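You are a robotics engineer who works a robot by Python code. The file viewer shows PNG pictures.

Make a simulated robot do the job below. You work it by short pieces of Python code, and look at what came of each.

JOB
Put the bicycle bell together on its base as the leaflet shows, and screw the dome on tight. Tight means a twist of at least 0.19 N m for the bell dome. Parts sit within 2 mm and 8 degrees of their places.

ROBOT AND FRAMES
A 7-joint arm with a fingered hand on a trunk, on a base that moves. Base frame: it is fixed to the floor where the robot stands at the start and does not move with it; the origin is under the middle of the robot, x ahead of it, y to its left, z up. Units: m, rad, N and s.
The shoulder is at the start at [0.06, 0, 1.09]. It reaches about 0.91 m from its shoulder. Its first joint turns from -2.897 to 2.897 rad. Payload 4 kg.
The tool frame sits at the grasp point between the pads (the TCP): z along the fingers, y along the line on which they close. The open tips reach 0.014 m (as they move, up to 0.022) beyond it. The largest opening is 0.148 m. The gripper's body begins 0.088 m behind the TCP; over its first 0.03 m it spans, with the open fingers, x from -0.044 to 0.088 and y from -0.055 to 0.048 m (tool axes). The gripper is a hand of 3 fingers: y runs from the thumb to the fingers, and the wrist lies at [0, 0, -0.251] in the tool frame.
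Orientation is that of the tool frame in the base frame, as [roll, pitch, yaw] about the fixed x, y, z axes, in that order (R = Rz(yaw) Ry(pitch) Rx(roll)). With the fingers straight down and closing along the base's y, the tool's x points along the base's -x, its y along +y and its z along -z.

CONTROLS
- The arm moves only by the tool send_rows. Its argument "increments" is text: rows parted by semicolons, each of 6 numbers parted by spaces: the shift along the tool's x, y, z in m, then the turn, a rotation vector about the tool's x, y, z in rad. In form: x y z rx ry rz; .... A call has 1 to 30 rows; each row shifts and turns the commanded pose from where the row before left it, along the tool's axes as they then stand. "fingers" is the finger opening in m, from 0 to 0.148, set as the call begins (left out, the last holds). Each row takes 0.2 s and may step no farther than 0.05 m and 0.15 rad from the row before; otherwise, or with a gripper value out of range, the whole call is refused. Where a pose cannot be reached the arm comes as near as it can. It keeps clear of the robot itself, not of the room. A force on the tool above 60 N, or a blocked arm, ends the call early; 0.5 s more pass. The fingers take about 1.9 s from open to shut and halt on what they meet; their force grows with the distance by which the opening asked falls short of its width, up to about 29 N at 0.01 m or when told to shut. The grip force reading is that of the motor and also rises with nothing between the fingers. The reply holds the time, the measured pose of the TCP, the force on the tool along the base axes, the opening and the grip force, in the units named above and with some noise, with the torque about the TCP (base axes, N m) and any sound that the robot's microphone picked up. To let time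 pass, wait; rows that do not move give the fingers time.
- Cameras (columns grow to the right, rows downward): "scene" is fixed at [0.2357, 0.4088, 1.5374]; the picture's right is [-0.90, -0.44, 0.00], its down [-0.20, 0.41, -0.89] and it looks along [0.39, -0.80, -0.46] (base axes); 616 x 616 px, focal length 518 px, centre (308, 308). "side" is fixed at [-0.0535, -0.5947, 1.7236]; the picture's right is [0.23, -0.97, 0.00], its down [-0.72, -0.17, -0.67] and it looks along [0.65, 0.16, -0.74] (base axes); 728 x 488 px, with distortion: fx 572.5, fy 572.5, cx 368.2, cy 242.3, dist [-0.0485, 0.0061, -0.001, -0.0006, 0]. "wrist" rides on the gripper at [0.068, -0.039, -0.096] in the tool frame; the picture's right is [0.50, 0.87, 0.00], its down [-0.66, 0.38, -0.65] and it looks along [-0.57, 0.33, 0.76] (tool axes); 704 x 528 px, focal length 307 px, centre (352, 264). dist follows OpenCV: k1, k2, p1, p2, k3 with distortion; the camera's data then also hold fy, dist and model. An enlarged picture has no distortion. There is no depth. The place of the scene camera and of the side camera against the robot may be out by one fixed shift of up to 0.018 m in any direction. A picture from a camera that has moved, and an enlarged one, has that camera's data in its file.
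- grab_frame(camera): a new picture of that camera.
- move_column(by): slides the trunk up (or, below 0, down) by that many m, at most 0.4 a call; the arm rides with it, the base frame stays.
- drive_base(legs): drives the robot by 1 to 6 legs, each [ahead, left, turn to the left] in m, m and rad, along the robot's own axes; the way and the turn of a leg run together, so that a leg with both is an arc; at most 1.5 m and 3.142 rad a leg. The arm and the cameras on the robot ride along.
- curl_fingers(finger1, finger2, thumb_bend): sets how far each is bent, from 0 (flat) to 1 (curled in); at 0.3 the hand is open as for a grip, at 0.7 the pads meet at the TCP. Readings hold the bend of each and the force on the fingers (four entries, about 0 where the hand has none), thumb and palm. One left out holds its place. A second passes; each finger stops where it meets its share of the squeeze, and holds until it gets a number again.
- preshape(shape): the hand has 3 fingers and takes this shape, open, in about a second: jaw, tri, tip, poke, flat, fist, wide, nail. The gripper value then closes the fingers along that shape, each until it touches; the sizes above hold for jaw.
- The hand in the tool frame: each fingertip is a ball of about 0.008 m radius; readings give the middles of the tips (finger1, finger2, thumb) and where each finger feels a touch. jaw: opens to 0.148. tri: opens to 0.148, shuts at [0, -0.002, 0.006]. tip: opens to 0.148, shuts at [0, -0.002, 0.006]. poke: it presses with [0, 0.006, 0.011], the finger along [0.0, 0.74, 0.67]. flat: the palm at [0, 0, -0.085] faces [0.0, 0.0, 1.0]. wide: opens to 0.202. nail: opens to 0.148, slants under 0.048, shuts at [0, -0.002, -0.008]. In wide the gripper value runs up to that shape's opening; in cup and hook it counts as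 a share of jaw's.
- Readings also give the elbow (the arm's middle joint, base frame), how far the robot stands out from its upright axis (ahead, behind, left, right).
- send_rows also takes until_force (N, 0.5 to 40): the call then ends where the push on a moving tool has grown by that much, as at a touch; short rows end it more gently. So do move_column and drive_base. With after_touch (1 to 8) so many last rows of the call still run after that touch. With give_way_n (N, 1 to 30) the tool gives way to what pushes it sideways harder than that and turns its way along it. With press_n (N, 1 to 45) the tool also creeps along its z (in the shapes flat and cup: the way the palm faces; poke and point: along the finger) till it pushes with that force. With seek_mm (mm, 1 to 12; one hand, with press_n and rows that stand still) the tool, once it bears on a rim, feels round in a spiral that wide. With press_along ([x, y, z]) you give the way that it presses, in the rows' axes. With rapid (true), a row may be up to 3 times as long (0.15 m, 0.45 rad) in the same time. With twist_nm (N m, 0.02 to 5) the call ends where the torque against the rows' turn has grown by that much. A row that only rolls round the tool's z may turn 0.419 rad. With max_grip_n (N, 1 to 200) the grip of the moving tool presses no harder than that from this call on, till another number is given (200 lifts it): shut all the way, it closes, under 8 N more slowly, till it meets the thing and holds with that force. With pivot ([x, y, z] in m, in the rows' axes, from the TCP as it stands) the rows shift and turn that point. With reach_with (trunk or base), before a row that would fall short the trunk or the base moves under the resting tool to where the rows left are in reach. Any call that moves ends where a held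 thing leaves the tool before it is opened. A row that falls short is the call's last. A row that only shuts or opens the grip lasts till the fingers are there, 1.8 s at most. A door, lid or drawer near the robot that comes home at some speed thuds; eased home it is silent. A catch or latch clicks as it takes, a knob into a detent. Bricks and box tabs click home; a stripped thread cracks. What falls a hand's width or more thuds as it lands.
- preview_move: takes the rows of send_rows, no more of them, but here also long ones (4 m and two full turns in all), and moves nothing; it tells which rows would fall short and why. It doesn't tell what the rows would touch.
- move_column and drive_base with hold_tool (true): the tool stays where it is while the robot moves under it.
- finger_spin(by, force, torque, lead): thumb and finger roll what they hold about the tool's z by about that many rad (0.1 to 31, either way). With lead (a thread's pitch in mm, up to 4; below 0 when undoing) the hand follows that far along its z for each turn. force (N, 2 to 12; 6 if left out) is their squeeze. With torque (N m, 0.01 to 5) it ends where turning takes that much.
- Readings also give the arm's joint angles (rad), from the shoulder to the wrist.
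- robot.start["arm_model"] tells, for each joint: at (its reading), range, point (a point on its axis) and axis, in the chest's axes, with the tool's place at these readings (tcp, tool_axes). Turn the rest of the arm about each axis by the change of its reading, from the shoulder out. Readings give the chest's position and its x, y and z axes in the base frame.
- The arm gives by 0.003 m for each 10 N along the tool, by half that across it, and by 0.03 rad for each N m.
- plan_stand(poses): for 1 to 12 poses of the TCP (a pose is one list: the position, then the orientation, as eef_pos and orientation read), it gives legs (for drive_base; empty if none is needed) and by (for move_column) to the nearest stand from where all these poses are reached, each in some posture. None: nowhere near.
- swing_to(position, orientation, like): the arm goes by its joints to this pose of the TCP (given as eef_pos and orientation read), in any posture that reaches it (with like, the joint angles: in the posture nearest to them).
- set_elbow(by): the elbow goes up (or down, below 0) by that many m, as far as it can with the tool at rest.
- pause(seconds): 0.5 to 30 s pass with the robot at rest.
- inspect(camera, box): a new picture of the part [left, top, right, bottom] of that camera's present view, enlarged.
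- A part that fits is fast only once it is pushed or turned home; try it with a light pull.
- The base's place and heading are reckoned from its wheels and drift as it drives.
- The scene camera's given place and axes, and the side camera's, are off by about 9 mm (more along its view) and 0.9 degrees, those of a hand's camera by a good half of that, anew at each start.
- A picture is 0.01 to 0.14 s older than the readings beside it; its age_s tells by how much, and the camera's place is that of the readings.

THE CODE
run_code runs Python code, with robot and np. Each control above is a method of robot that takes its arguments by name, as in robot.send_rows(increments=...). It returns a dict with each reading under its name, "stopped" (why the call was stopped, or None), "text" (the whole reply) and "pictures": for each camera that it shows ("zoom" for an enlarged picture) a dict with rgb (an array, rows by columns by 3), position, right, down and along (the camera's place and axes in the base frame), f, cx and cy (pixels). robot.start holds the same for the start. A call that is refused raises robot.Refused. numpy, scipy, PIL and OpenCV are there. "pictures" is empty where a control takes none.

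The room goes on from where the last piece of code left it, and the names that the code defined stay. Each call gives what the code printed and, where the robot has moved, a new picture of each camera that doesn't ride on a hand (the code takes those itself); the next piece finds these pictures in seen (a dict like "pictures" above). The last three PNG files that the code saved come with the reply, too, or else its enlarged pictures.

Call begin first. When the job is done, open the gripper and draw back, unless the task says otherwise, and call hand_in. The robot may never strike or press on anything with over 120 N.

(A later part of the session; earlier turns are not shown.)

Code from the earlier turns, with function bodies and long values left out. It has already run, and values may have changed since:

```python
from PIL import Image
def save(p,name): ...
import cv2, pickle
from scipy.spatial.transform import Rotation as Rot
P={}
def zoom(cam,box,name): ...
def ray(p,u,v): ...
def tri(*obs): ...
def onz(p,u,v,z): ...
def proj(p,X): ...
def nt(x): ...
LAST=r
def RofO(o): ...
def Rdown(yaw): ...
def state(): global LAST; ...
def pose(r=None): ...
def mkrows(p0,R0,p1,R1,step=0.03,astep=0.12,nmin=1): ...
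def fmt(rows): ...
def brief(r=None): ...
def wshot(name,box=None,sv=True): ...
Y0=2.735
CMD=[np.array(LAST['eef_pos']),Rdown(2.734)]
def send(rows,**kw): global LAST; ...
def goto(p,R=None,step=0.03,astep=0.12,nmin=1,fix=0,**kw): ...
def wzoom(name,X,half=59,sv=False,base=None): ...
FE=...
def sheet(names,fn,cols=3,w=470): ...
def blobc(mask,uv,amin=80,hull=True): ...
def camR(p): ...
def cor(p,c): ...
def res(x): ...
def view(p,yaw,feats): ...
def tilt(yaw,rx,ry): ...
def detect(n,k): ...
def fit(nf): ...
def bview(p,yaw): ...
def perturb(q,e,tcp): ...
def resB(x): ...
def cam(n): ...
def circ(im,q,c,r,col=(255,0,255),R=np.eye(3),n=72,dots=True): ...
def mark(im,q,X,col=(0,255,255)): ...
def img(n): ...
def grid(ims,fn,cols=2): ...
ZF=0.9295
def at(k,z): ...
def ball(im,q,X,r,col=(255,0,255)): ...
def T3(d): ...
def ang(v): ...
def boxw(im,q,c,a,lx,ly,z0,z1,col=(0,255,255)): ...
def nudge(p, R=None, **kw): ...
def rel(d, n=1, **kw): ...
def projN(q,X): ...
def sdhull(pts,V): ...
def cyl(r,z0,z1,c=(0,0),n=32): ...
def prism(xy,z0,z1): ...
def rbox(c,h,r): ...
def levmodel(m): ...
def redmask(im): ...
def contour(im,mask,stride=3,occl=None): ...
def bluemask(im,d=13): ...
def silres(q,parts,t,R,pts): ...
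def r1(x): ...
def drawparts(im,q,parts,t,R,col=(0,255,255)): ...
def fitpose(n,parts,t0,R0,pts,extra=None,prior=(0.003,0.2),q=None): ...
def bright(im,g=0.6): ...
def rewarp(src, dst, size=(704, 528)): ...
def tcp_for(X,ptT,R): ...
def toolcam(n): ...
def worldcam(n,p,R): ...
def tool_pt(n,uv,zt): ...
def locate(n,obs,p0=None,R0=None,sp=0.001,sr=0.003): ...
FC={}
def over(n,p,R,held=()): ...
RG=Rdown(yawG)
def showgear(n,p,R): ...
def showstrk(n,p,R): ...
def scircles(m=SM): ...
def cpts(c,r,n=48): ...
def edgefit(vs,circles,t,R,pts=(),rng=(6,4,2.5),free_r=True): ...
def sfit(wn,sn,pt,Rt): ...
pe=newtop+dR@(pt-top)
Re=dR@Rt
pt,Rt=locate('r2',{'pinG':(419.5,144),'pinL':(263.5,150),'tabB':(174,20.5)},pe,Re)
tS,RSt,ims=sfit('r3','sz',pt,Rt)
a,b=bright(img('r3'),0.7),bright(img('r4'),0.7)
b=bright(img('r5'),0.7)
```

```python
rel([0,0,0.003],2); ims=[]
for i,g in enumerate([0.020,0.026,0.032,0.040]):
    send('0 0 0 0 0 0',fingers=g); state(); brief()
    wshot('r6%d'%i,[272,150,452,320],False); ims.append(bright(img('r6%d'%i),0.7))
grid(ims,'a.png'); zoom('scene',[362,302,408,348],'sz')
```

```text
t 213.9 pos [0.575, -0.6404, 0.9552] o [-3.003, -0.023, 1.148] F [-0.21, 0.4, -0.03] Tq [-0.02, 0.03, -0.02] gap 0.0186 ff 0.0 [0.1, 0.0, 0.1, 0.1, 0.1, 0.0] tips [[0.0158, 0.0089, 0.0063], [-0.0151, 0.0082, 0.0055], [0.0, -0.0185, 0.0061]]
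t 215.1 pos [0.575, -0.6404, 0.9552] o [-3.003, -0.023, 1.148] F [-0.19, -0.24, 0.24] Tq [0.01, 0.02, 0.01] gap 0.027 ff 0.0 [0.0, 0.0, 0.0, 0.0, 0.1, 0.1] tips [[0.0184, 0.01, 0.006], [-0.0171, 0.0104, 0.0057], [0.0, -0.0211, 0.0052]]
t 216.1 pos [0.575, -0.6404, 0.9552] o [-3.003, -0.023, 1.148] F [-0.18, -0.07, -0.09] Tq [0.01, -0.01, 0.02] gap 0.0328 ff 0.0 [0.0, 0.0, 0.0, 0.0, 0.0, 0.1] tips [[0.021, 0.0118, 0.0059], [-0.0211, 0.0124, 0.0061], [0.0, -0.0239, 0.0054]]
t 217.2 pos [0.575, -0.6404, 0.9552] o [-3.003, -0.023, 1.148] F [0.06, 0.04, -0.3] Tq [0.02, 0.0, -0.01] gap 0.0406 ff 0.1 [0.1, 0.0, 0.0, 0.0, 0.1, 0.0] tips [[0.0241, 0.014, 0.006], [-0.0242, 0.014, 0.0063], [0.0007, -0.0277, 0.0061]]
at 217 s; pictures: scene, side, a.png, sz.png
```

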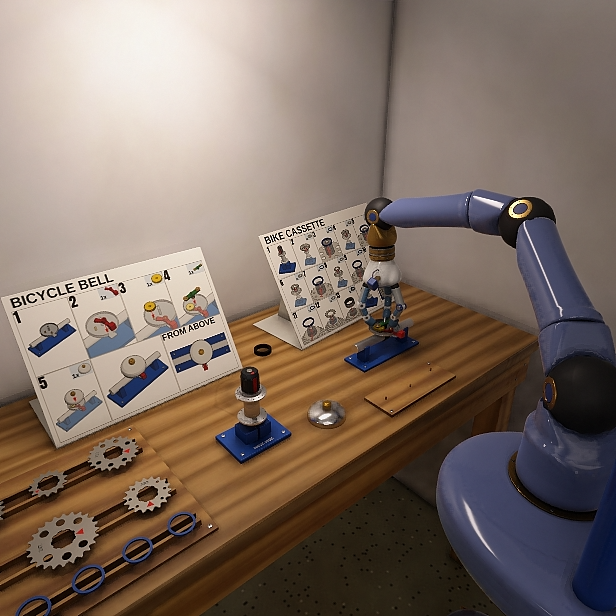

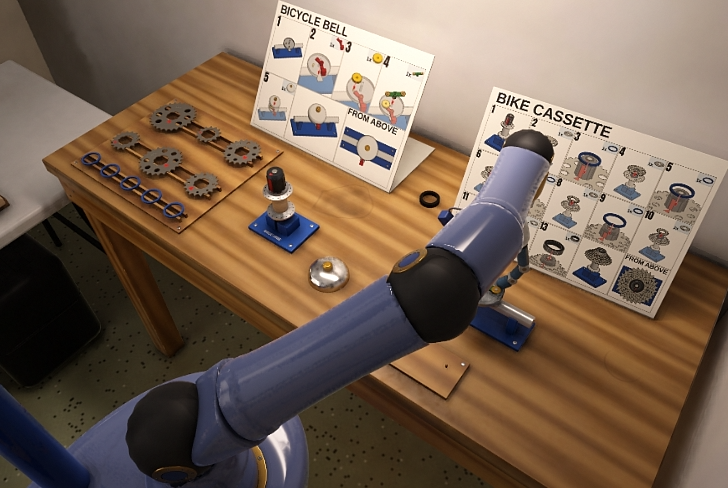

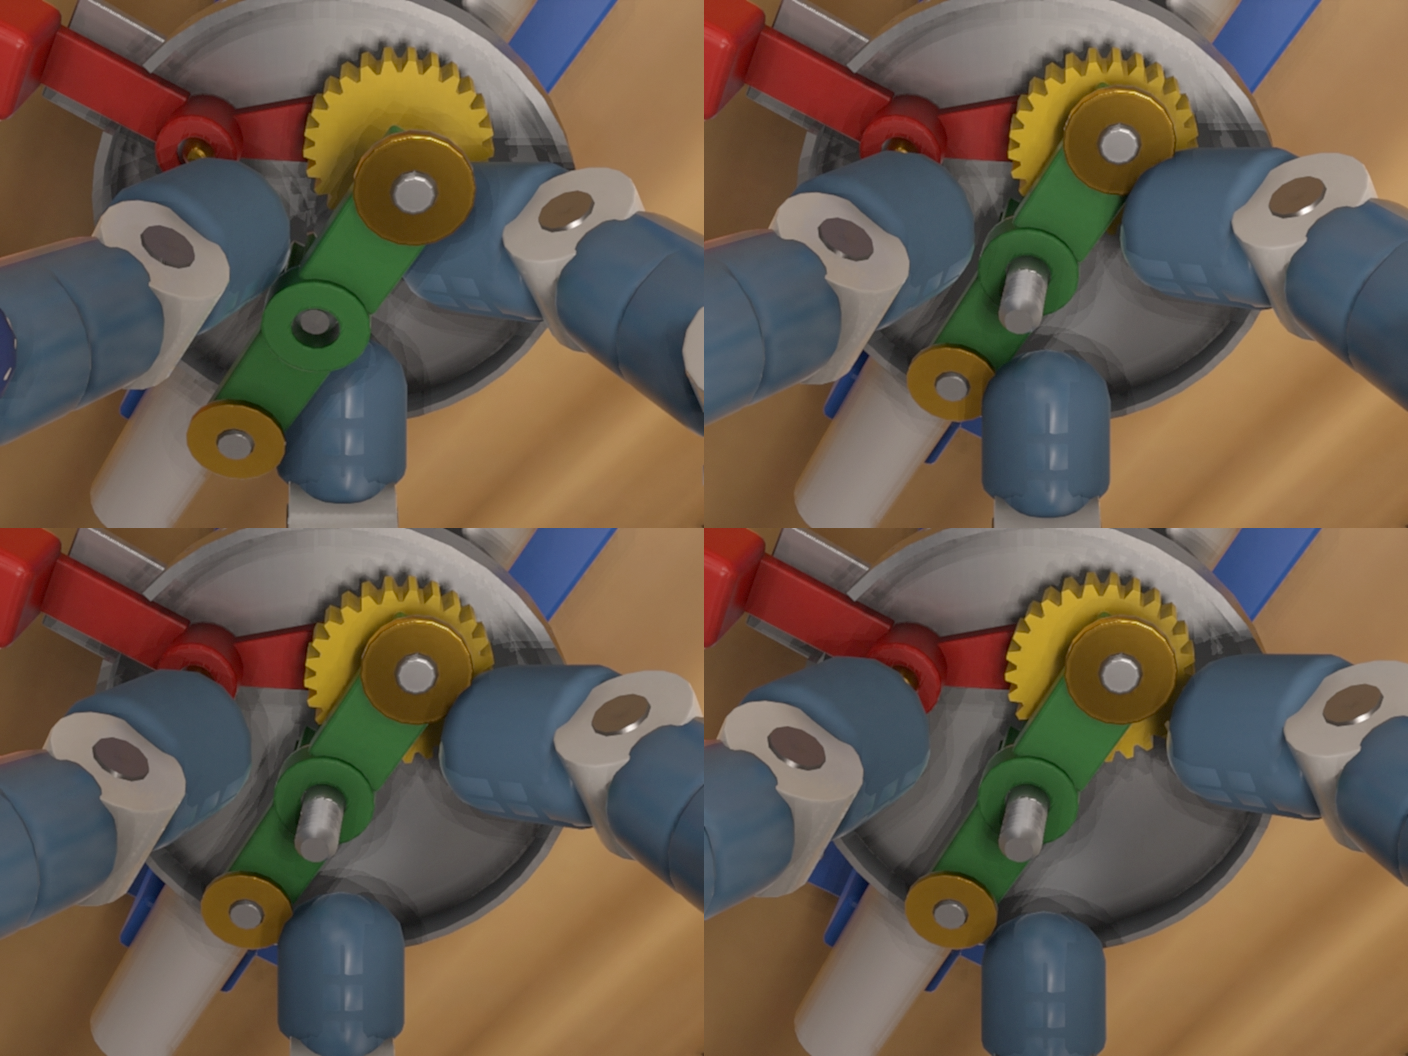

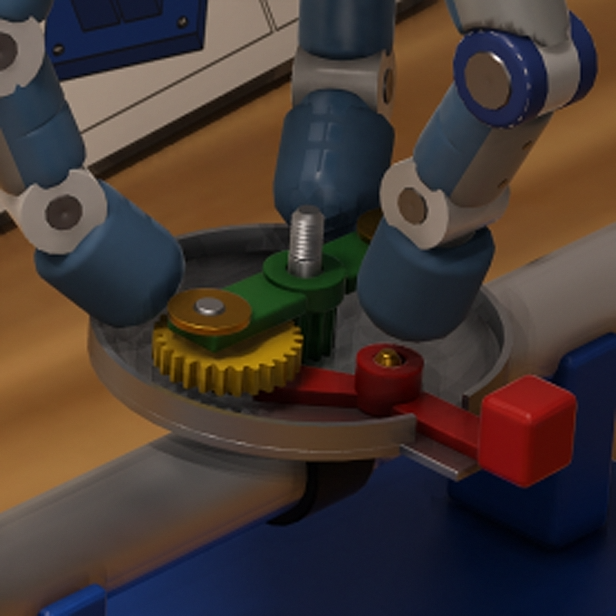

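```python
send('0 0 0 0 0 0',fingers=0.055); rel([0,0,0.015],5); goto([0.572,-0.641,0.985],Rdown(np.radians(150)),step=0.01,fingers=0.09); state(); brief()
wshot('u0',[272,100,492,290],False); zoom('scene',[364,308,408,352],'sz')
Image.fromarray(cv2.resize(over('u0',CMD[0],CMD[1]),None,fx=2,fy=2,interpolation=cv2.INTER_CUBIC)).save('a.png')
```

```text
t 223.0 pos [0.5725, -0.6412, 0.9836] o [-3.137, -0.001, 2.616] F [0.16, 0.1, -0.18] Tq [0.0, 0.02, 0.02] gap 0.0888 ff 0.0 [0.0, 0.1, 0.0, 0.0, 0.0, 0.0] tips [[0.0449, 0.0258, 0.0058], [-0.0458, 0.026, 0.0065], [0.0003, -0.0537, 0.006]]
at 223 s; pictures: scene, side, sz.png, a.png
```

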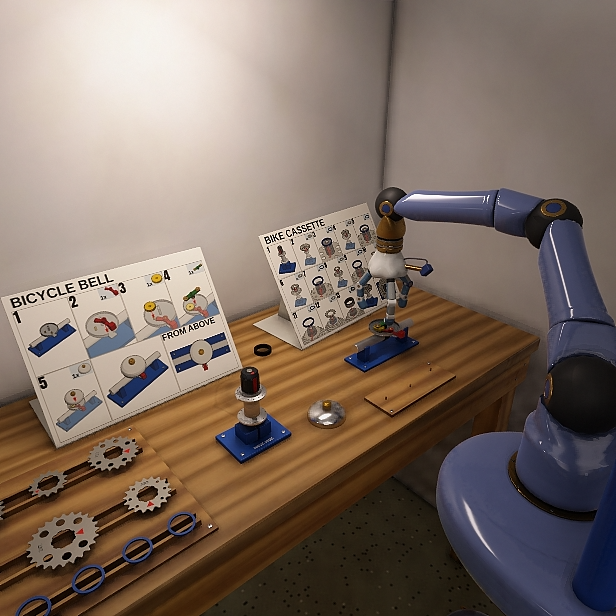

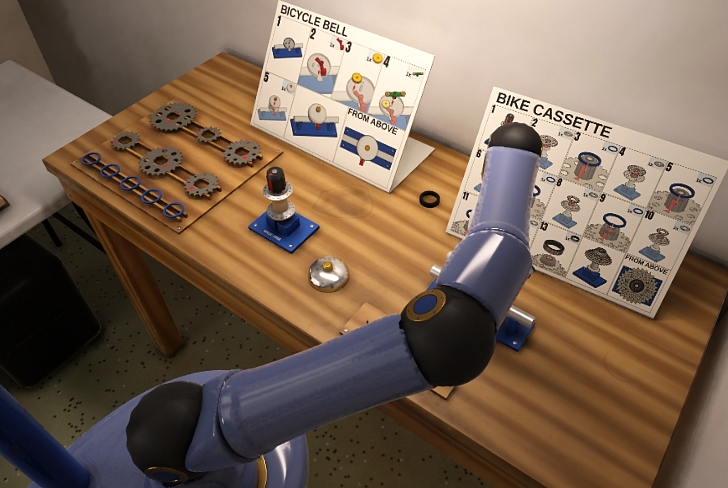

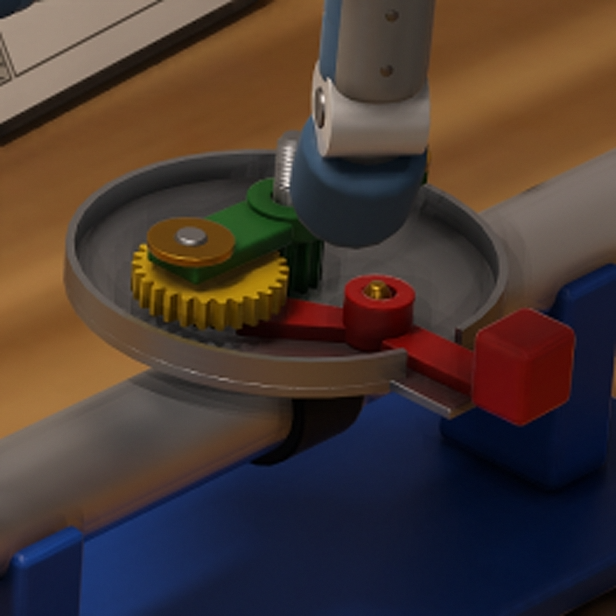

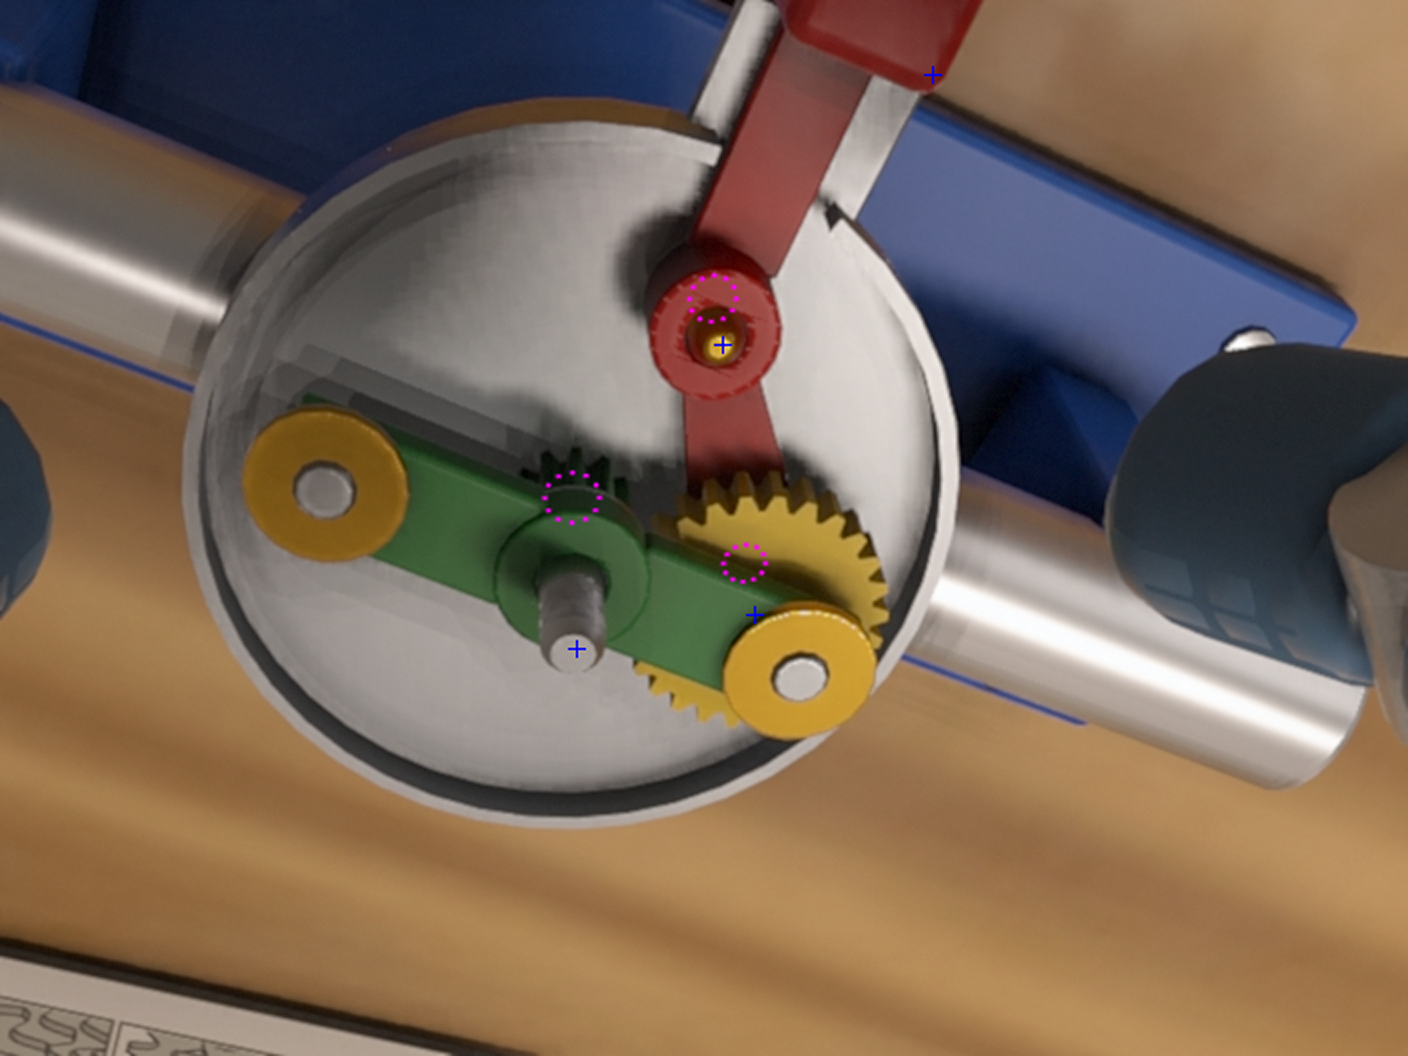

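```python
pt,Rt=locate('u0',{'post':(287,326.5),'pinL':(359.5,173.5)},CMD[0],CMD[1]); qw=worldcam('u0',pt,Rt)
goto([0.572,-0.641,1.02]); 
Xd,e=tri((cor(P['sd_dome'],FC['sd']),347,200),(cor(P['sc_dome'],FC['sc']),325,195)); print('dome top',Xd,e); FE['dome']=Xd
goto([0.55,-0.45,1.02],Y0,fingers=0.11)
zoom('scene',[364,308,408,352],'sz'); qs=cor(P['sz'],FC['sc'])
t,R,rs,ims=edgefit([(qw,img('u0'),1),(qs,img('sz'),0.5)],scircles(),at('post',ZF+0.015),Rot.from_euler('z',68,degrees=True).as_matrix(),rng=(10,6,4,3))
print('striker top',t-at('post',ZF),Rot.from_matrix(R).as_euler('xyz',degrees=True))
im=ims[1]; circ(im,qs,at('post',ZF),0.0065,(0,255,255),n=20); circ(im,qs,at('pinG',ZF+0.0096),0.013,(0,255,0),n=30); circ(im,qs,at('pinL',ZF+0.008),0.0058,(0,255,0),n=20)
grid([ims[0],im],'a.png')
zoom('side',[445,255,525,320],'b')
```

```text
locate u0 dp [-0.01  0.33 -0.47] dr [ 0.1 -0.2 -0.2] res [ 0.1 -0.3 -0.1  0.2]
dome top [ 0.59   -0.3535  0.8958] [0.00027, 0.00027]
striker top [0.0001 0.0001 0.0165] [-0.2497 -0.2268 65.7665]
at 226 s; pictures: scene, side, sz.png, a.png, b.png
```

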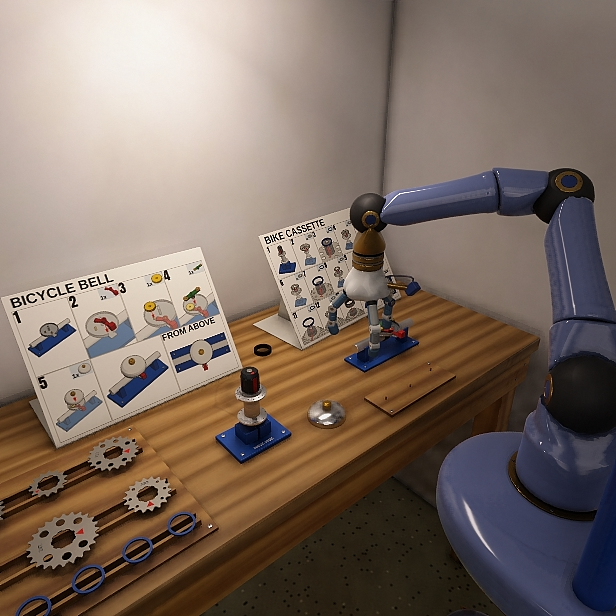

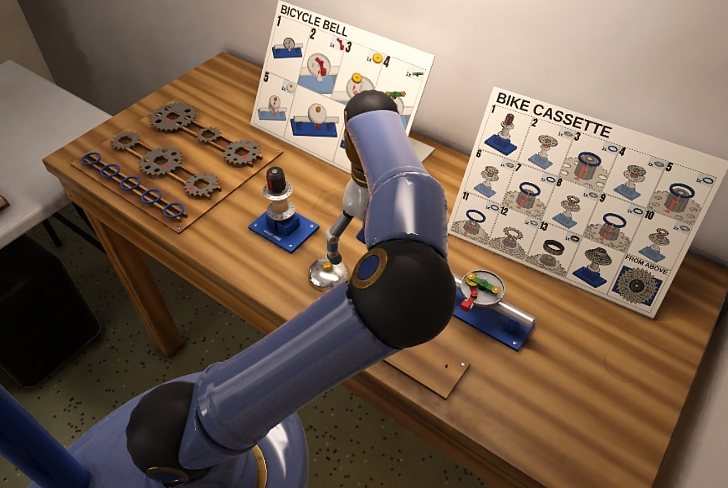

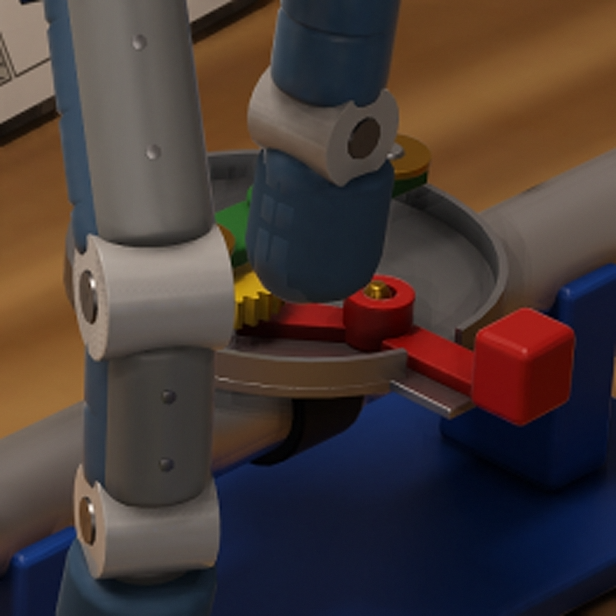

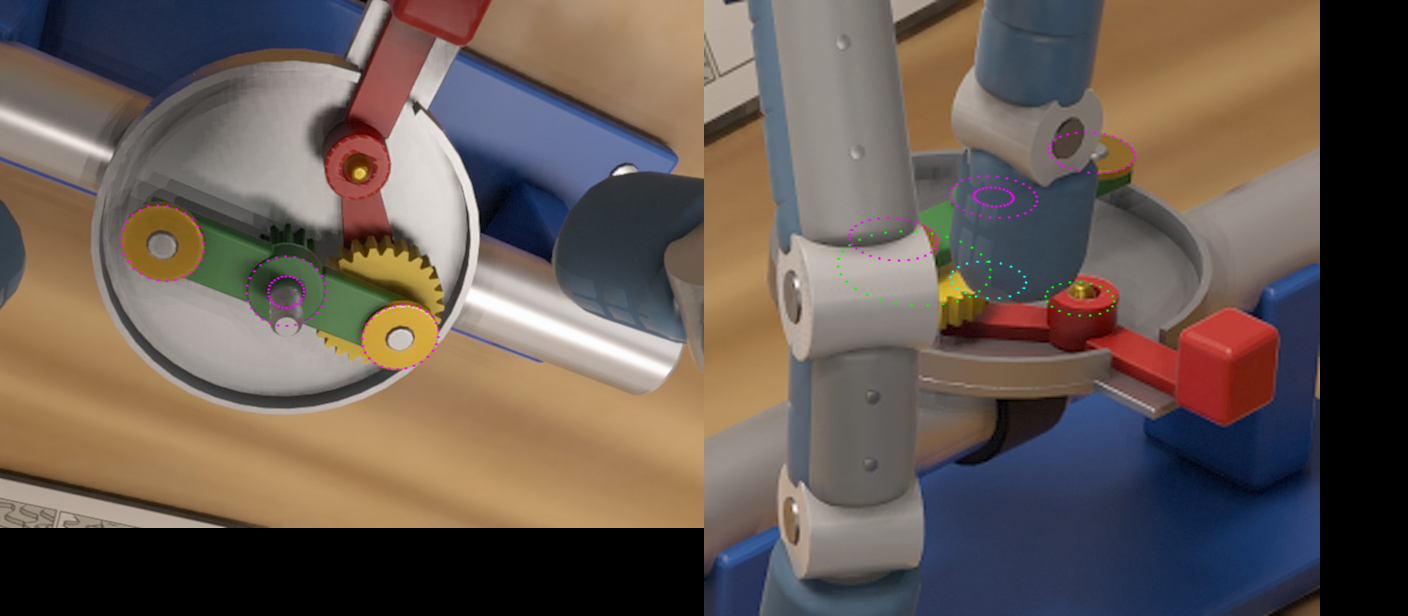

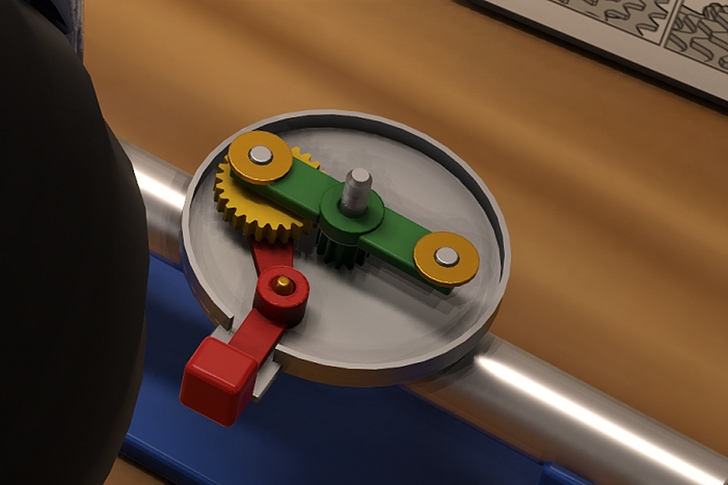

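```python
goto(np.r_[FE['dome'][:2],1.0],Y0,fingers=0.07); goto(np.r_[FE['dome'][:2],0.935],Y0,step=0.015); state(); brief()
wshot('d0',[262,110,482,300],False); zoom('scene',[298,385,354,441],'dz')
def domeov(im,q,top,R=np.eye(3),m=None):
    for r,z in m: circ(im,q,top+R@np.array([0,0,-z]),r,R=R,n=24 if r<0.02 else 60)
    return im
DM=[(0.0055,0),(0.009,0.004),(0.009,0.0135),(0.0385,0.0368)]
grid([domeov(img('d0'),worldcam('d0',CMD[0],CMD[1]),FE['dome'],m=DM),domeov(img('dz'),cor(P['dz'],FC['sc']),FE['dome'],m=DM),domeov(img('sd_dome'),cor(P['sd_dome'],FC['sd']),FE['dome'],m=DM),domeov(img('sc_dome'),cor(P['sc_dome'],FC['sc']),FE['dome'],m=DM)],'a.png')
```

```text
t 228.9 pos [0.5909, -0.3535, 0.9328] o [-3.139, -0.001, 2.737] F [-0.42, -0.11, -0.47] Tq [0.0, 0.02, 0.01] gap 0.0698 ff 0.1 [0.1, 0.0, 0.0, 0.0, 0.1, 0.0] tips [[0.0368, 0.021, 0.0056], [-0.0375, 0.0214, 0.0061], [0.0006, -0.0431, 0.0062]]
at 229 s; pictures: scene, side, dz.png, a.png
```

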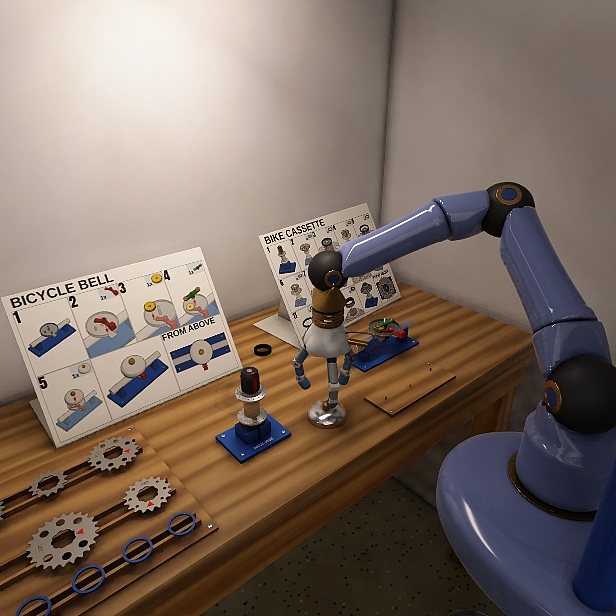

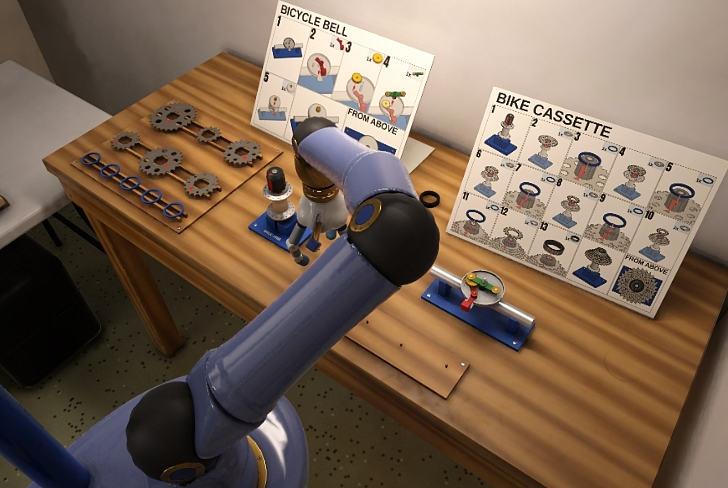

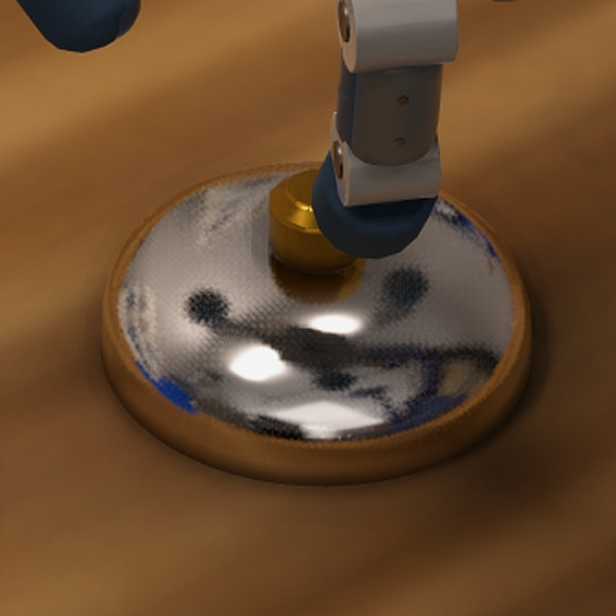

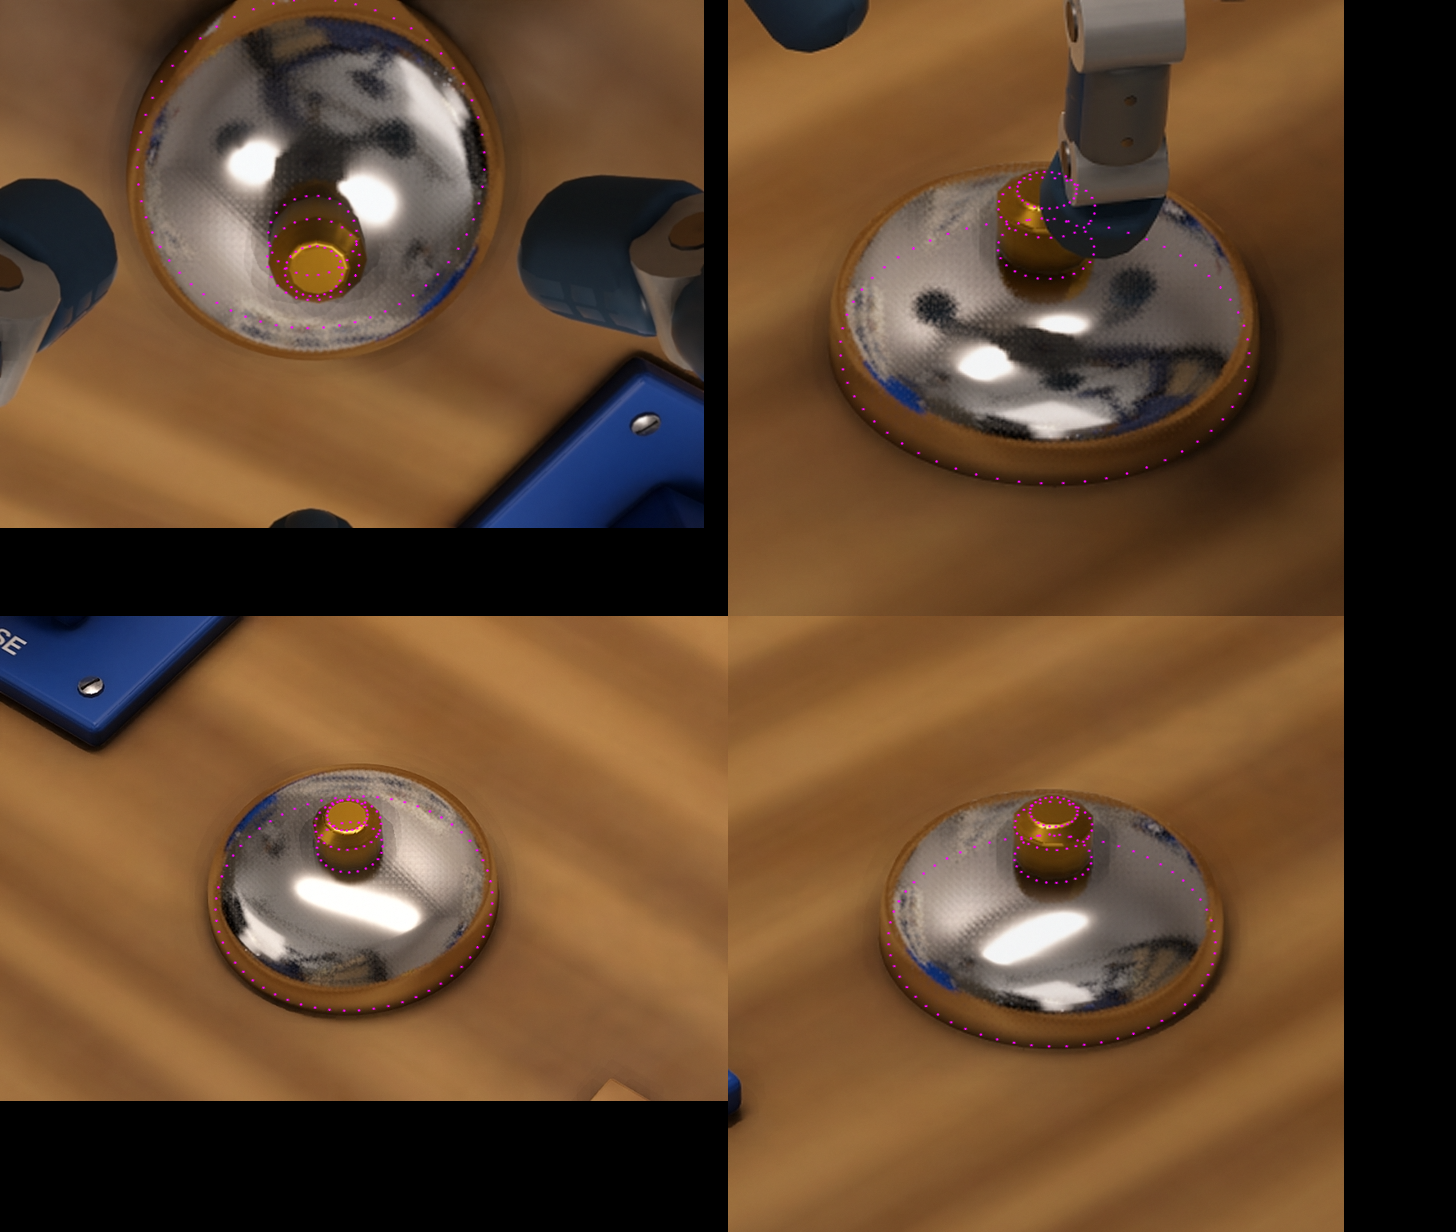

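```python
q=worldcam('d0',CMD[0],CMD[1]); print(onz(q,317,270,FE['dome'][2])-FE['dome'])
goto(np.r_[FE['dome'][:2],0.92],RG,fingers=0.030,step=0.01); state()
wshot('d1',[292,170,452,290],False); zoom('scene',[298,380,354,436],'dz')
DM=[(0.0055,0),(0.009,0.0037),(0.009,0.0125),(0.0402,0.0365)]
grid([domeov(img('d1'),worldcam('d1',CMD[0],CMD[1]),FE['dome'],m=DM),domeov(img('dz'),cor(P['dz'],FC['sc']),FE['dome'],m=DM)],'a.png'); brief(); print(LAST['joint angles'])
```

```text
[-0.0004  0.0006  0.    ]
t 231.0 pos [0.5923, -0.353, 0.9175] o [-3.141, -0.001, -2.849] F [-0.12, -0.22, -0.12] Tq [-0.04, 0.01, 0.0] gap 0.0298 ff 0.0 [0.0, 0.1, 0.1, 0.0, 0.0, 0.0] tips [[0.0207, 0.0116, 0.0058], [-0.0196, 0.0124, 0.0057], [0.0001, -0.022, 0.0056]]
[-2.525, -1.04, -1.756, 1.892, -1.101, 1.258, -1.122]
at 231 s; pictures: scene, side, dz.png, a.png
```

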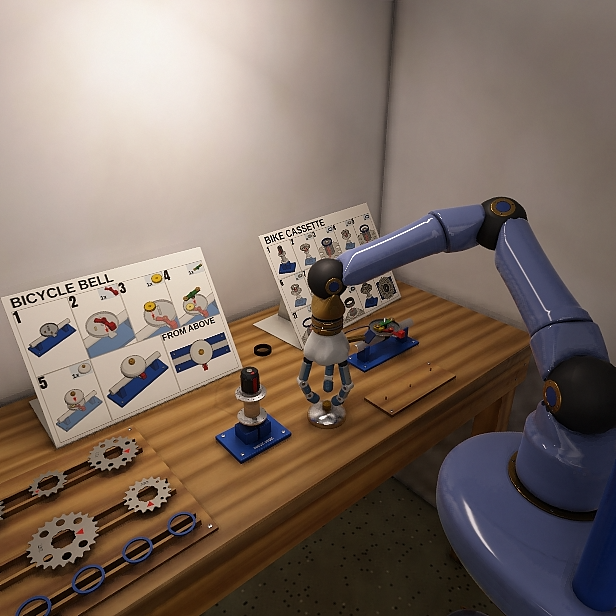

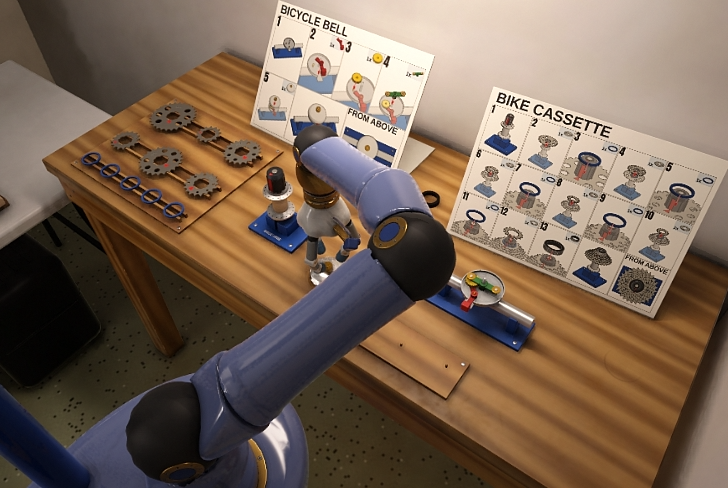

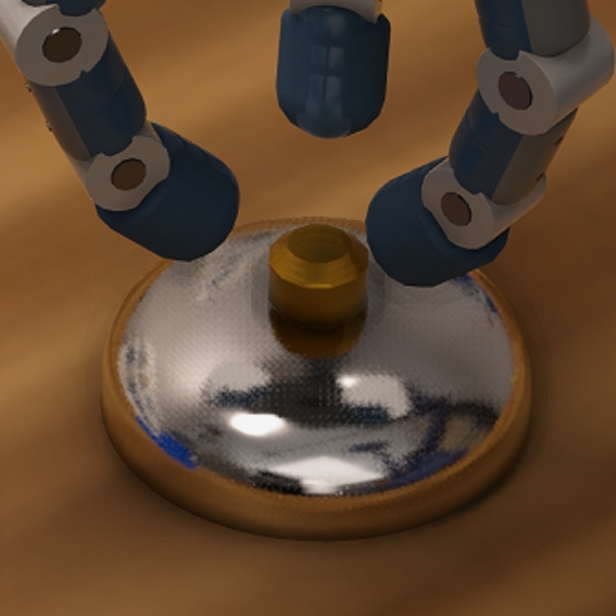

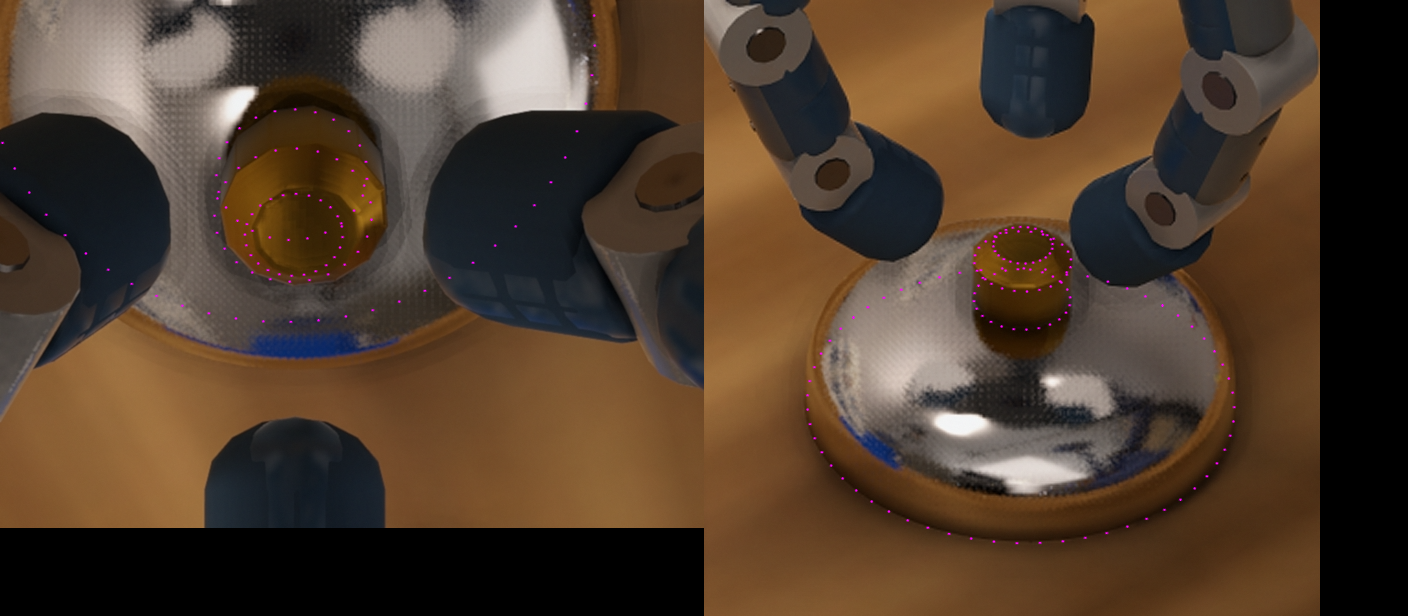

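```python
q=worldcam('d1',CMD[0],CMD[1]); d=onz(q,305,230,FE['dome'][2])-FE['dome']; print(d)
rel([d[0],d[1],-0.016],4,fingers=0.025); state()
rel([0,0,-0.012],20,until_force=1.8); state(); brief(); print(LAST.get('touch'))
wshot('d2',[292,200,452,320],False); zoom('scene',[298,380,354,436],'dz')
im=bright(img('d2'),0.7); mark(im,toolcam('d2'),[0,0,0],(0,255,0)); circ(im,toolcam('d2'),[0,0,0],0.0055,n=24)
grid([im,img('dz')],'a.png')
```

```text
[-0.0014  0.0003  0.    ]
STOPPED: stopped in row 11: the force on the tool changed by as much as was asked; the commanded pose now lies on the row's line, as far along as the tool got
t 235.9 pos [0.5889, -0.3526, 0.8962] o [-3.141, -0.001, -2.849] F [0.12, 0.1, 0.03] Tq [-0.03, -0.01, 0.0] gap 0.0257 ff 0.0 [0.0, 0.0, 0.0, 0.0, 0.0, 0.0] tips [[0.0182, 0.0103, 0.0053], [-0.0184, 0.0094, 0.006], [0.0005, -0.0208, 0.0065]]
None
at 236 s; pictures: scene, side, dz.png, a.png
```

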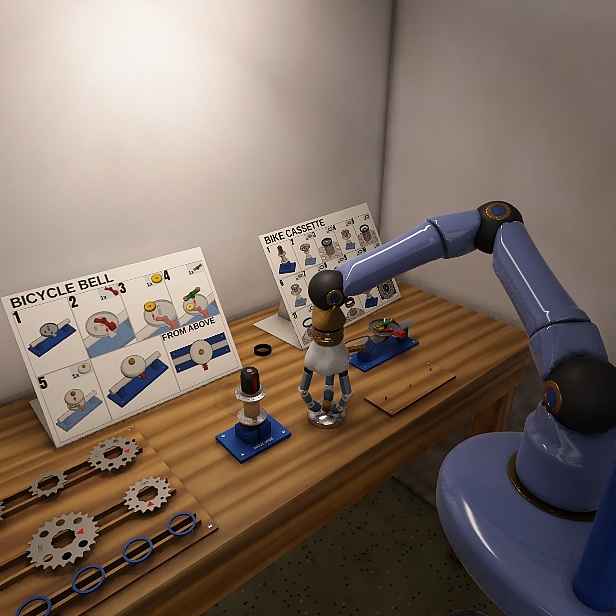

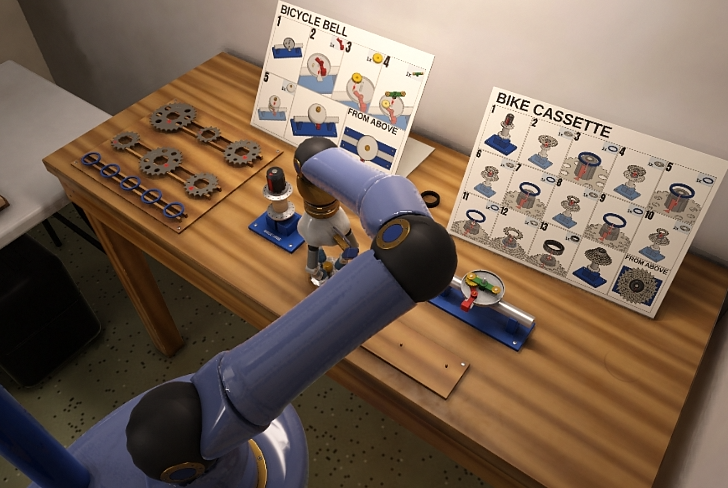

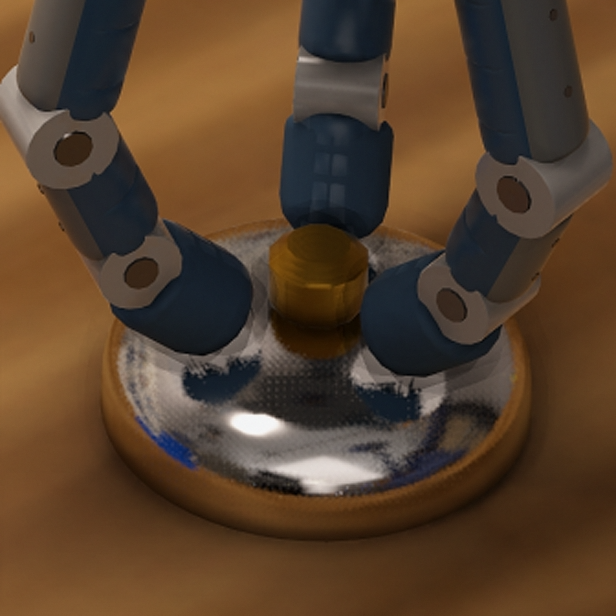

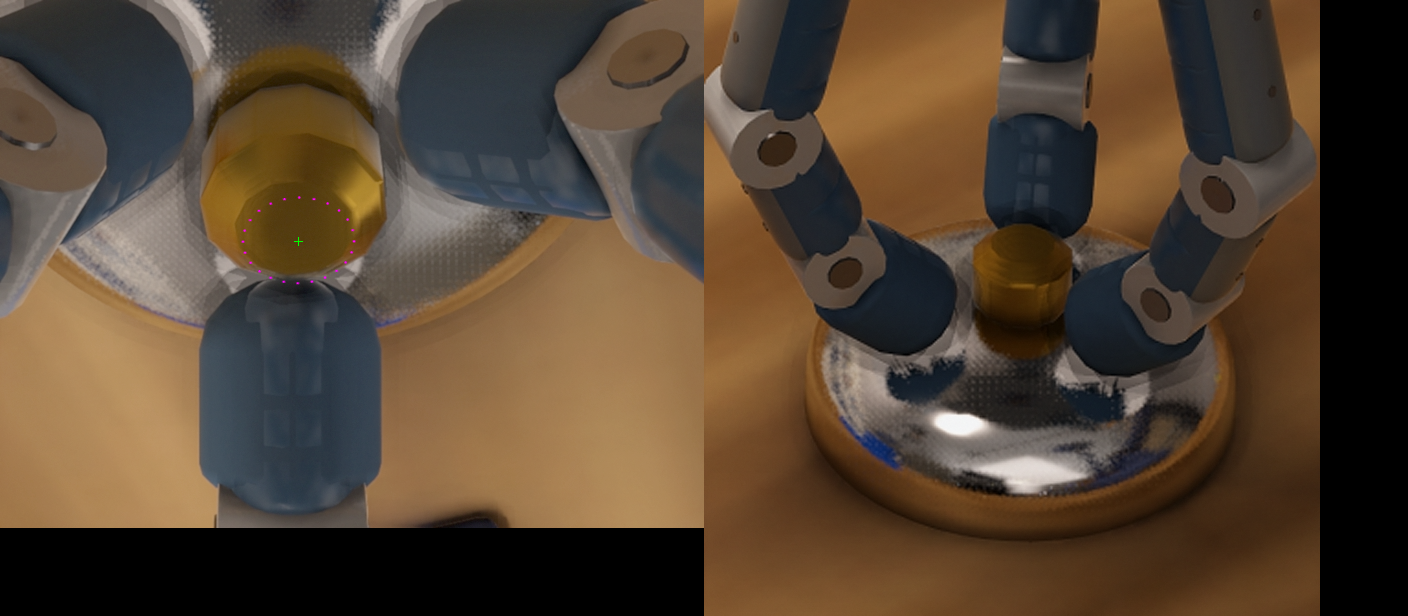

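```python
rel([0,0,-0.006],12,until_force=2.5); state(); brief(); print(LAST.get('touch'))
wshot('d2',[292,200,452,320],False); zoom('scene',[298,380,354,436],'dz')
im=bright(img('d2'),0.7); mark(im,toolcam('d2'),[0,0,-0.002],(0,255,0)); circ(im,toolcam('d2'),[0,0,-0.002],0.0055,n=24)
grid([im,img('dz')],'a.png')
```

```text
STOPPED: stopped in row 4: the force on the tool changed by as much as was asked; the commanded pose now lies on the row's line, as far along as the tool got
t 237.8 pos [0.5889, -0.3528, 0.8961] o [-3.141, -0.001, -2.849] F [-0.44, -0.58, 1.23] Tq [0.0, 0.02, 0.02] gap 0.0251 ff 0.0 [1.1, 0.0, 0.0, 0.0, 0.3, 0.0] tips [[0.0169, 0.0102, 0.0066], [-0.0184, 0.0094, 0.006], [0.0005, -0.0208, 0.0065]]
[[0.0162, 0.0111, 0.0143], None, None]
at 238 s; pictures: scene, side, dz.png, a.png
```

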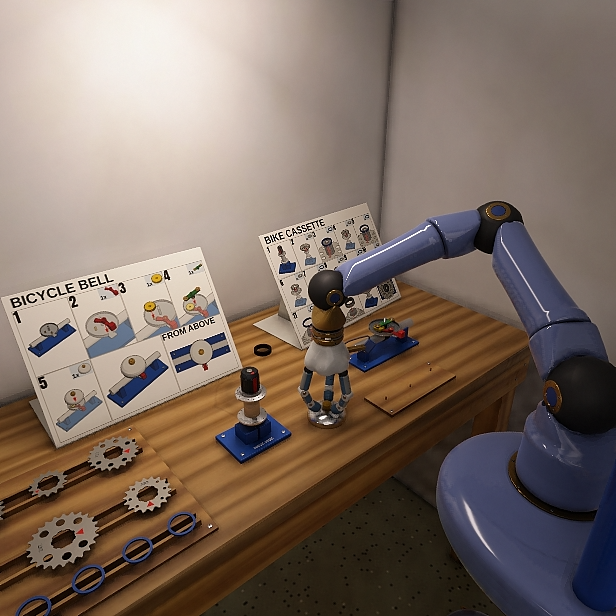

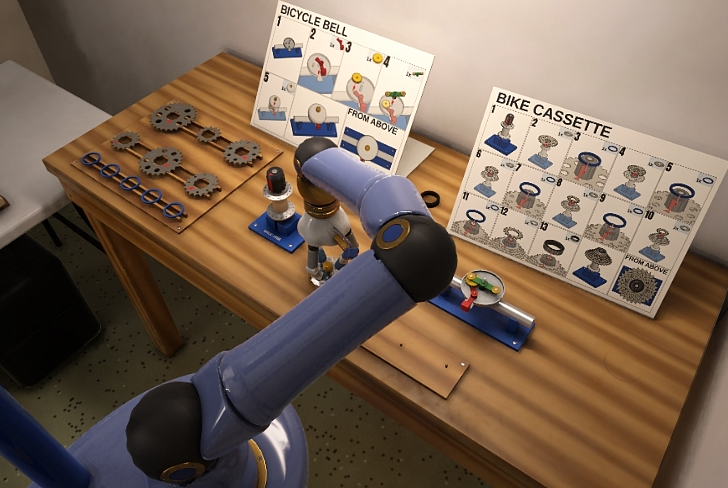

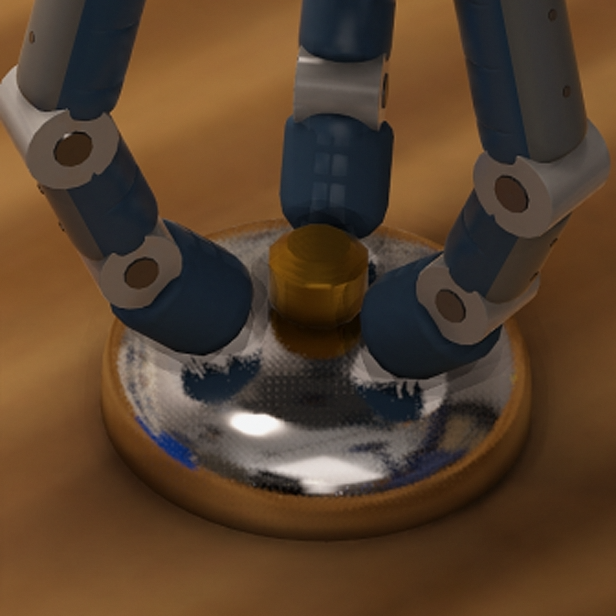

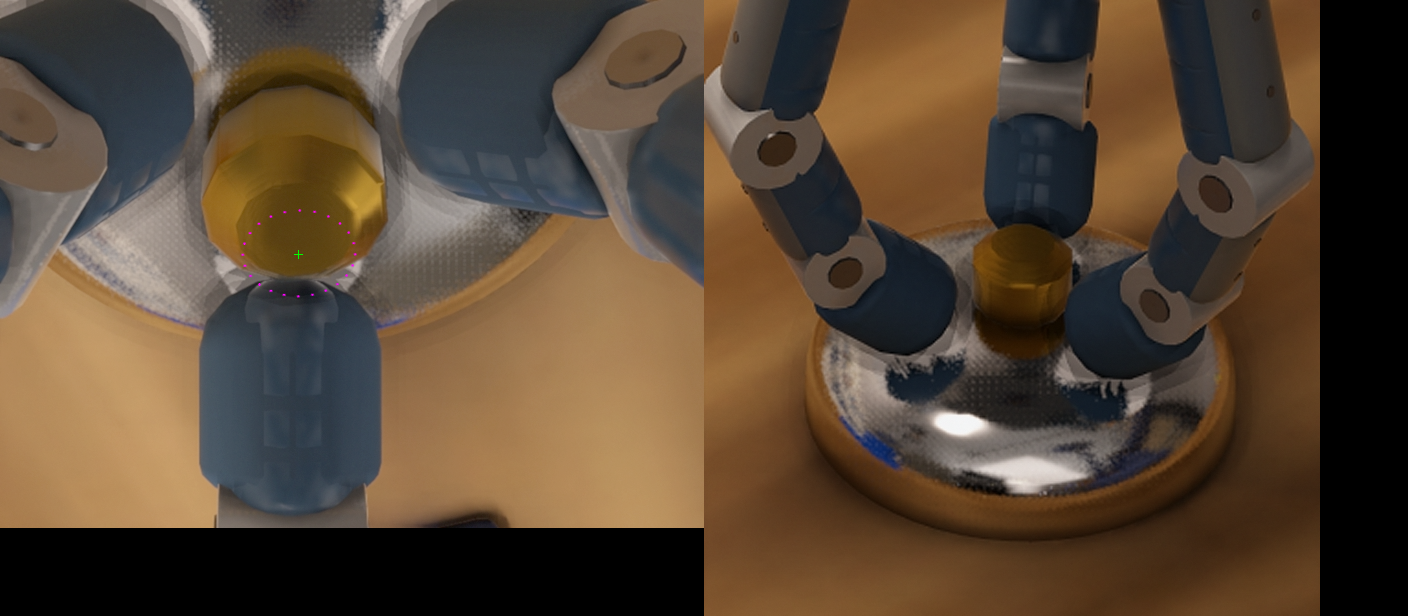

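```python
rel([0,0,0.0006]); send('0 0 0 0 0 0',fingers=0.0,max_grip_n=10); state(); state(); brief(); print(LAST.get('touch'))
wshot('d3',[232,130,512,340],False); zoom('scene',[298,380,354,436],'dz3')
rel([0,0,0.004],4); rel([0,0,0.016],4); state(); state(); brief(); print(LAST.get('touch'))
wshot('d4',[232,130,512,340],False); zoom('scene',[298,372,354,428],'dz4')
grid([bright(img('d3'),0.7),bright(img('d4'),0.7),img('dz3'),img('dz4')],'a.png')
```

```text
t 239.7 pos [0.5892, -0.3528, 0.898] o [-3.141, -0.003, -2.849] F [-0.56, -1.13, 2.73] Tq [-0.06, 0.07, 0.04] gap 0.0125 ff 10.2 [11.2, 9.1, 0.0, 0.0, 10.7, 0.0] tips [[0.0125, 0.0072, 0.0055], [-0.0133, 0.008, 0.0056], [0.0004, -0.0146, 0.0062]]
[[0.008, 0.0055, 0.0093], [-0.0079, 0.0044, 0.0062], [0.001, -0.0097, 0.0065]]
t 243.0 pos [0.5892, -0.3528, 0.9174] o [-3.141, -0.001, -2.849] F [-0.18, 0.02, -0.71] Tq [0.04, 0.01, 0.0] gap 0.0124 ff 10.4 [9.0, 9.8, 0.0, 0.1, 11.4, 0.0] tips [[0.0125, 0.0072, 0.0055], [-0.0134, 0.0068, 0.0059], [0.0004, -0.0146, 0.0062]]
[[0.0068, 0.0043, 0.0067], [-0.0083, 0.004, 0.0063], [0.0011, -0.0101, 0.0057]]
at 243 s; pictures: scene, side, dz3.png, dz4.png, a.png
```

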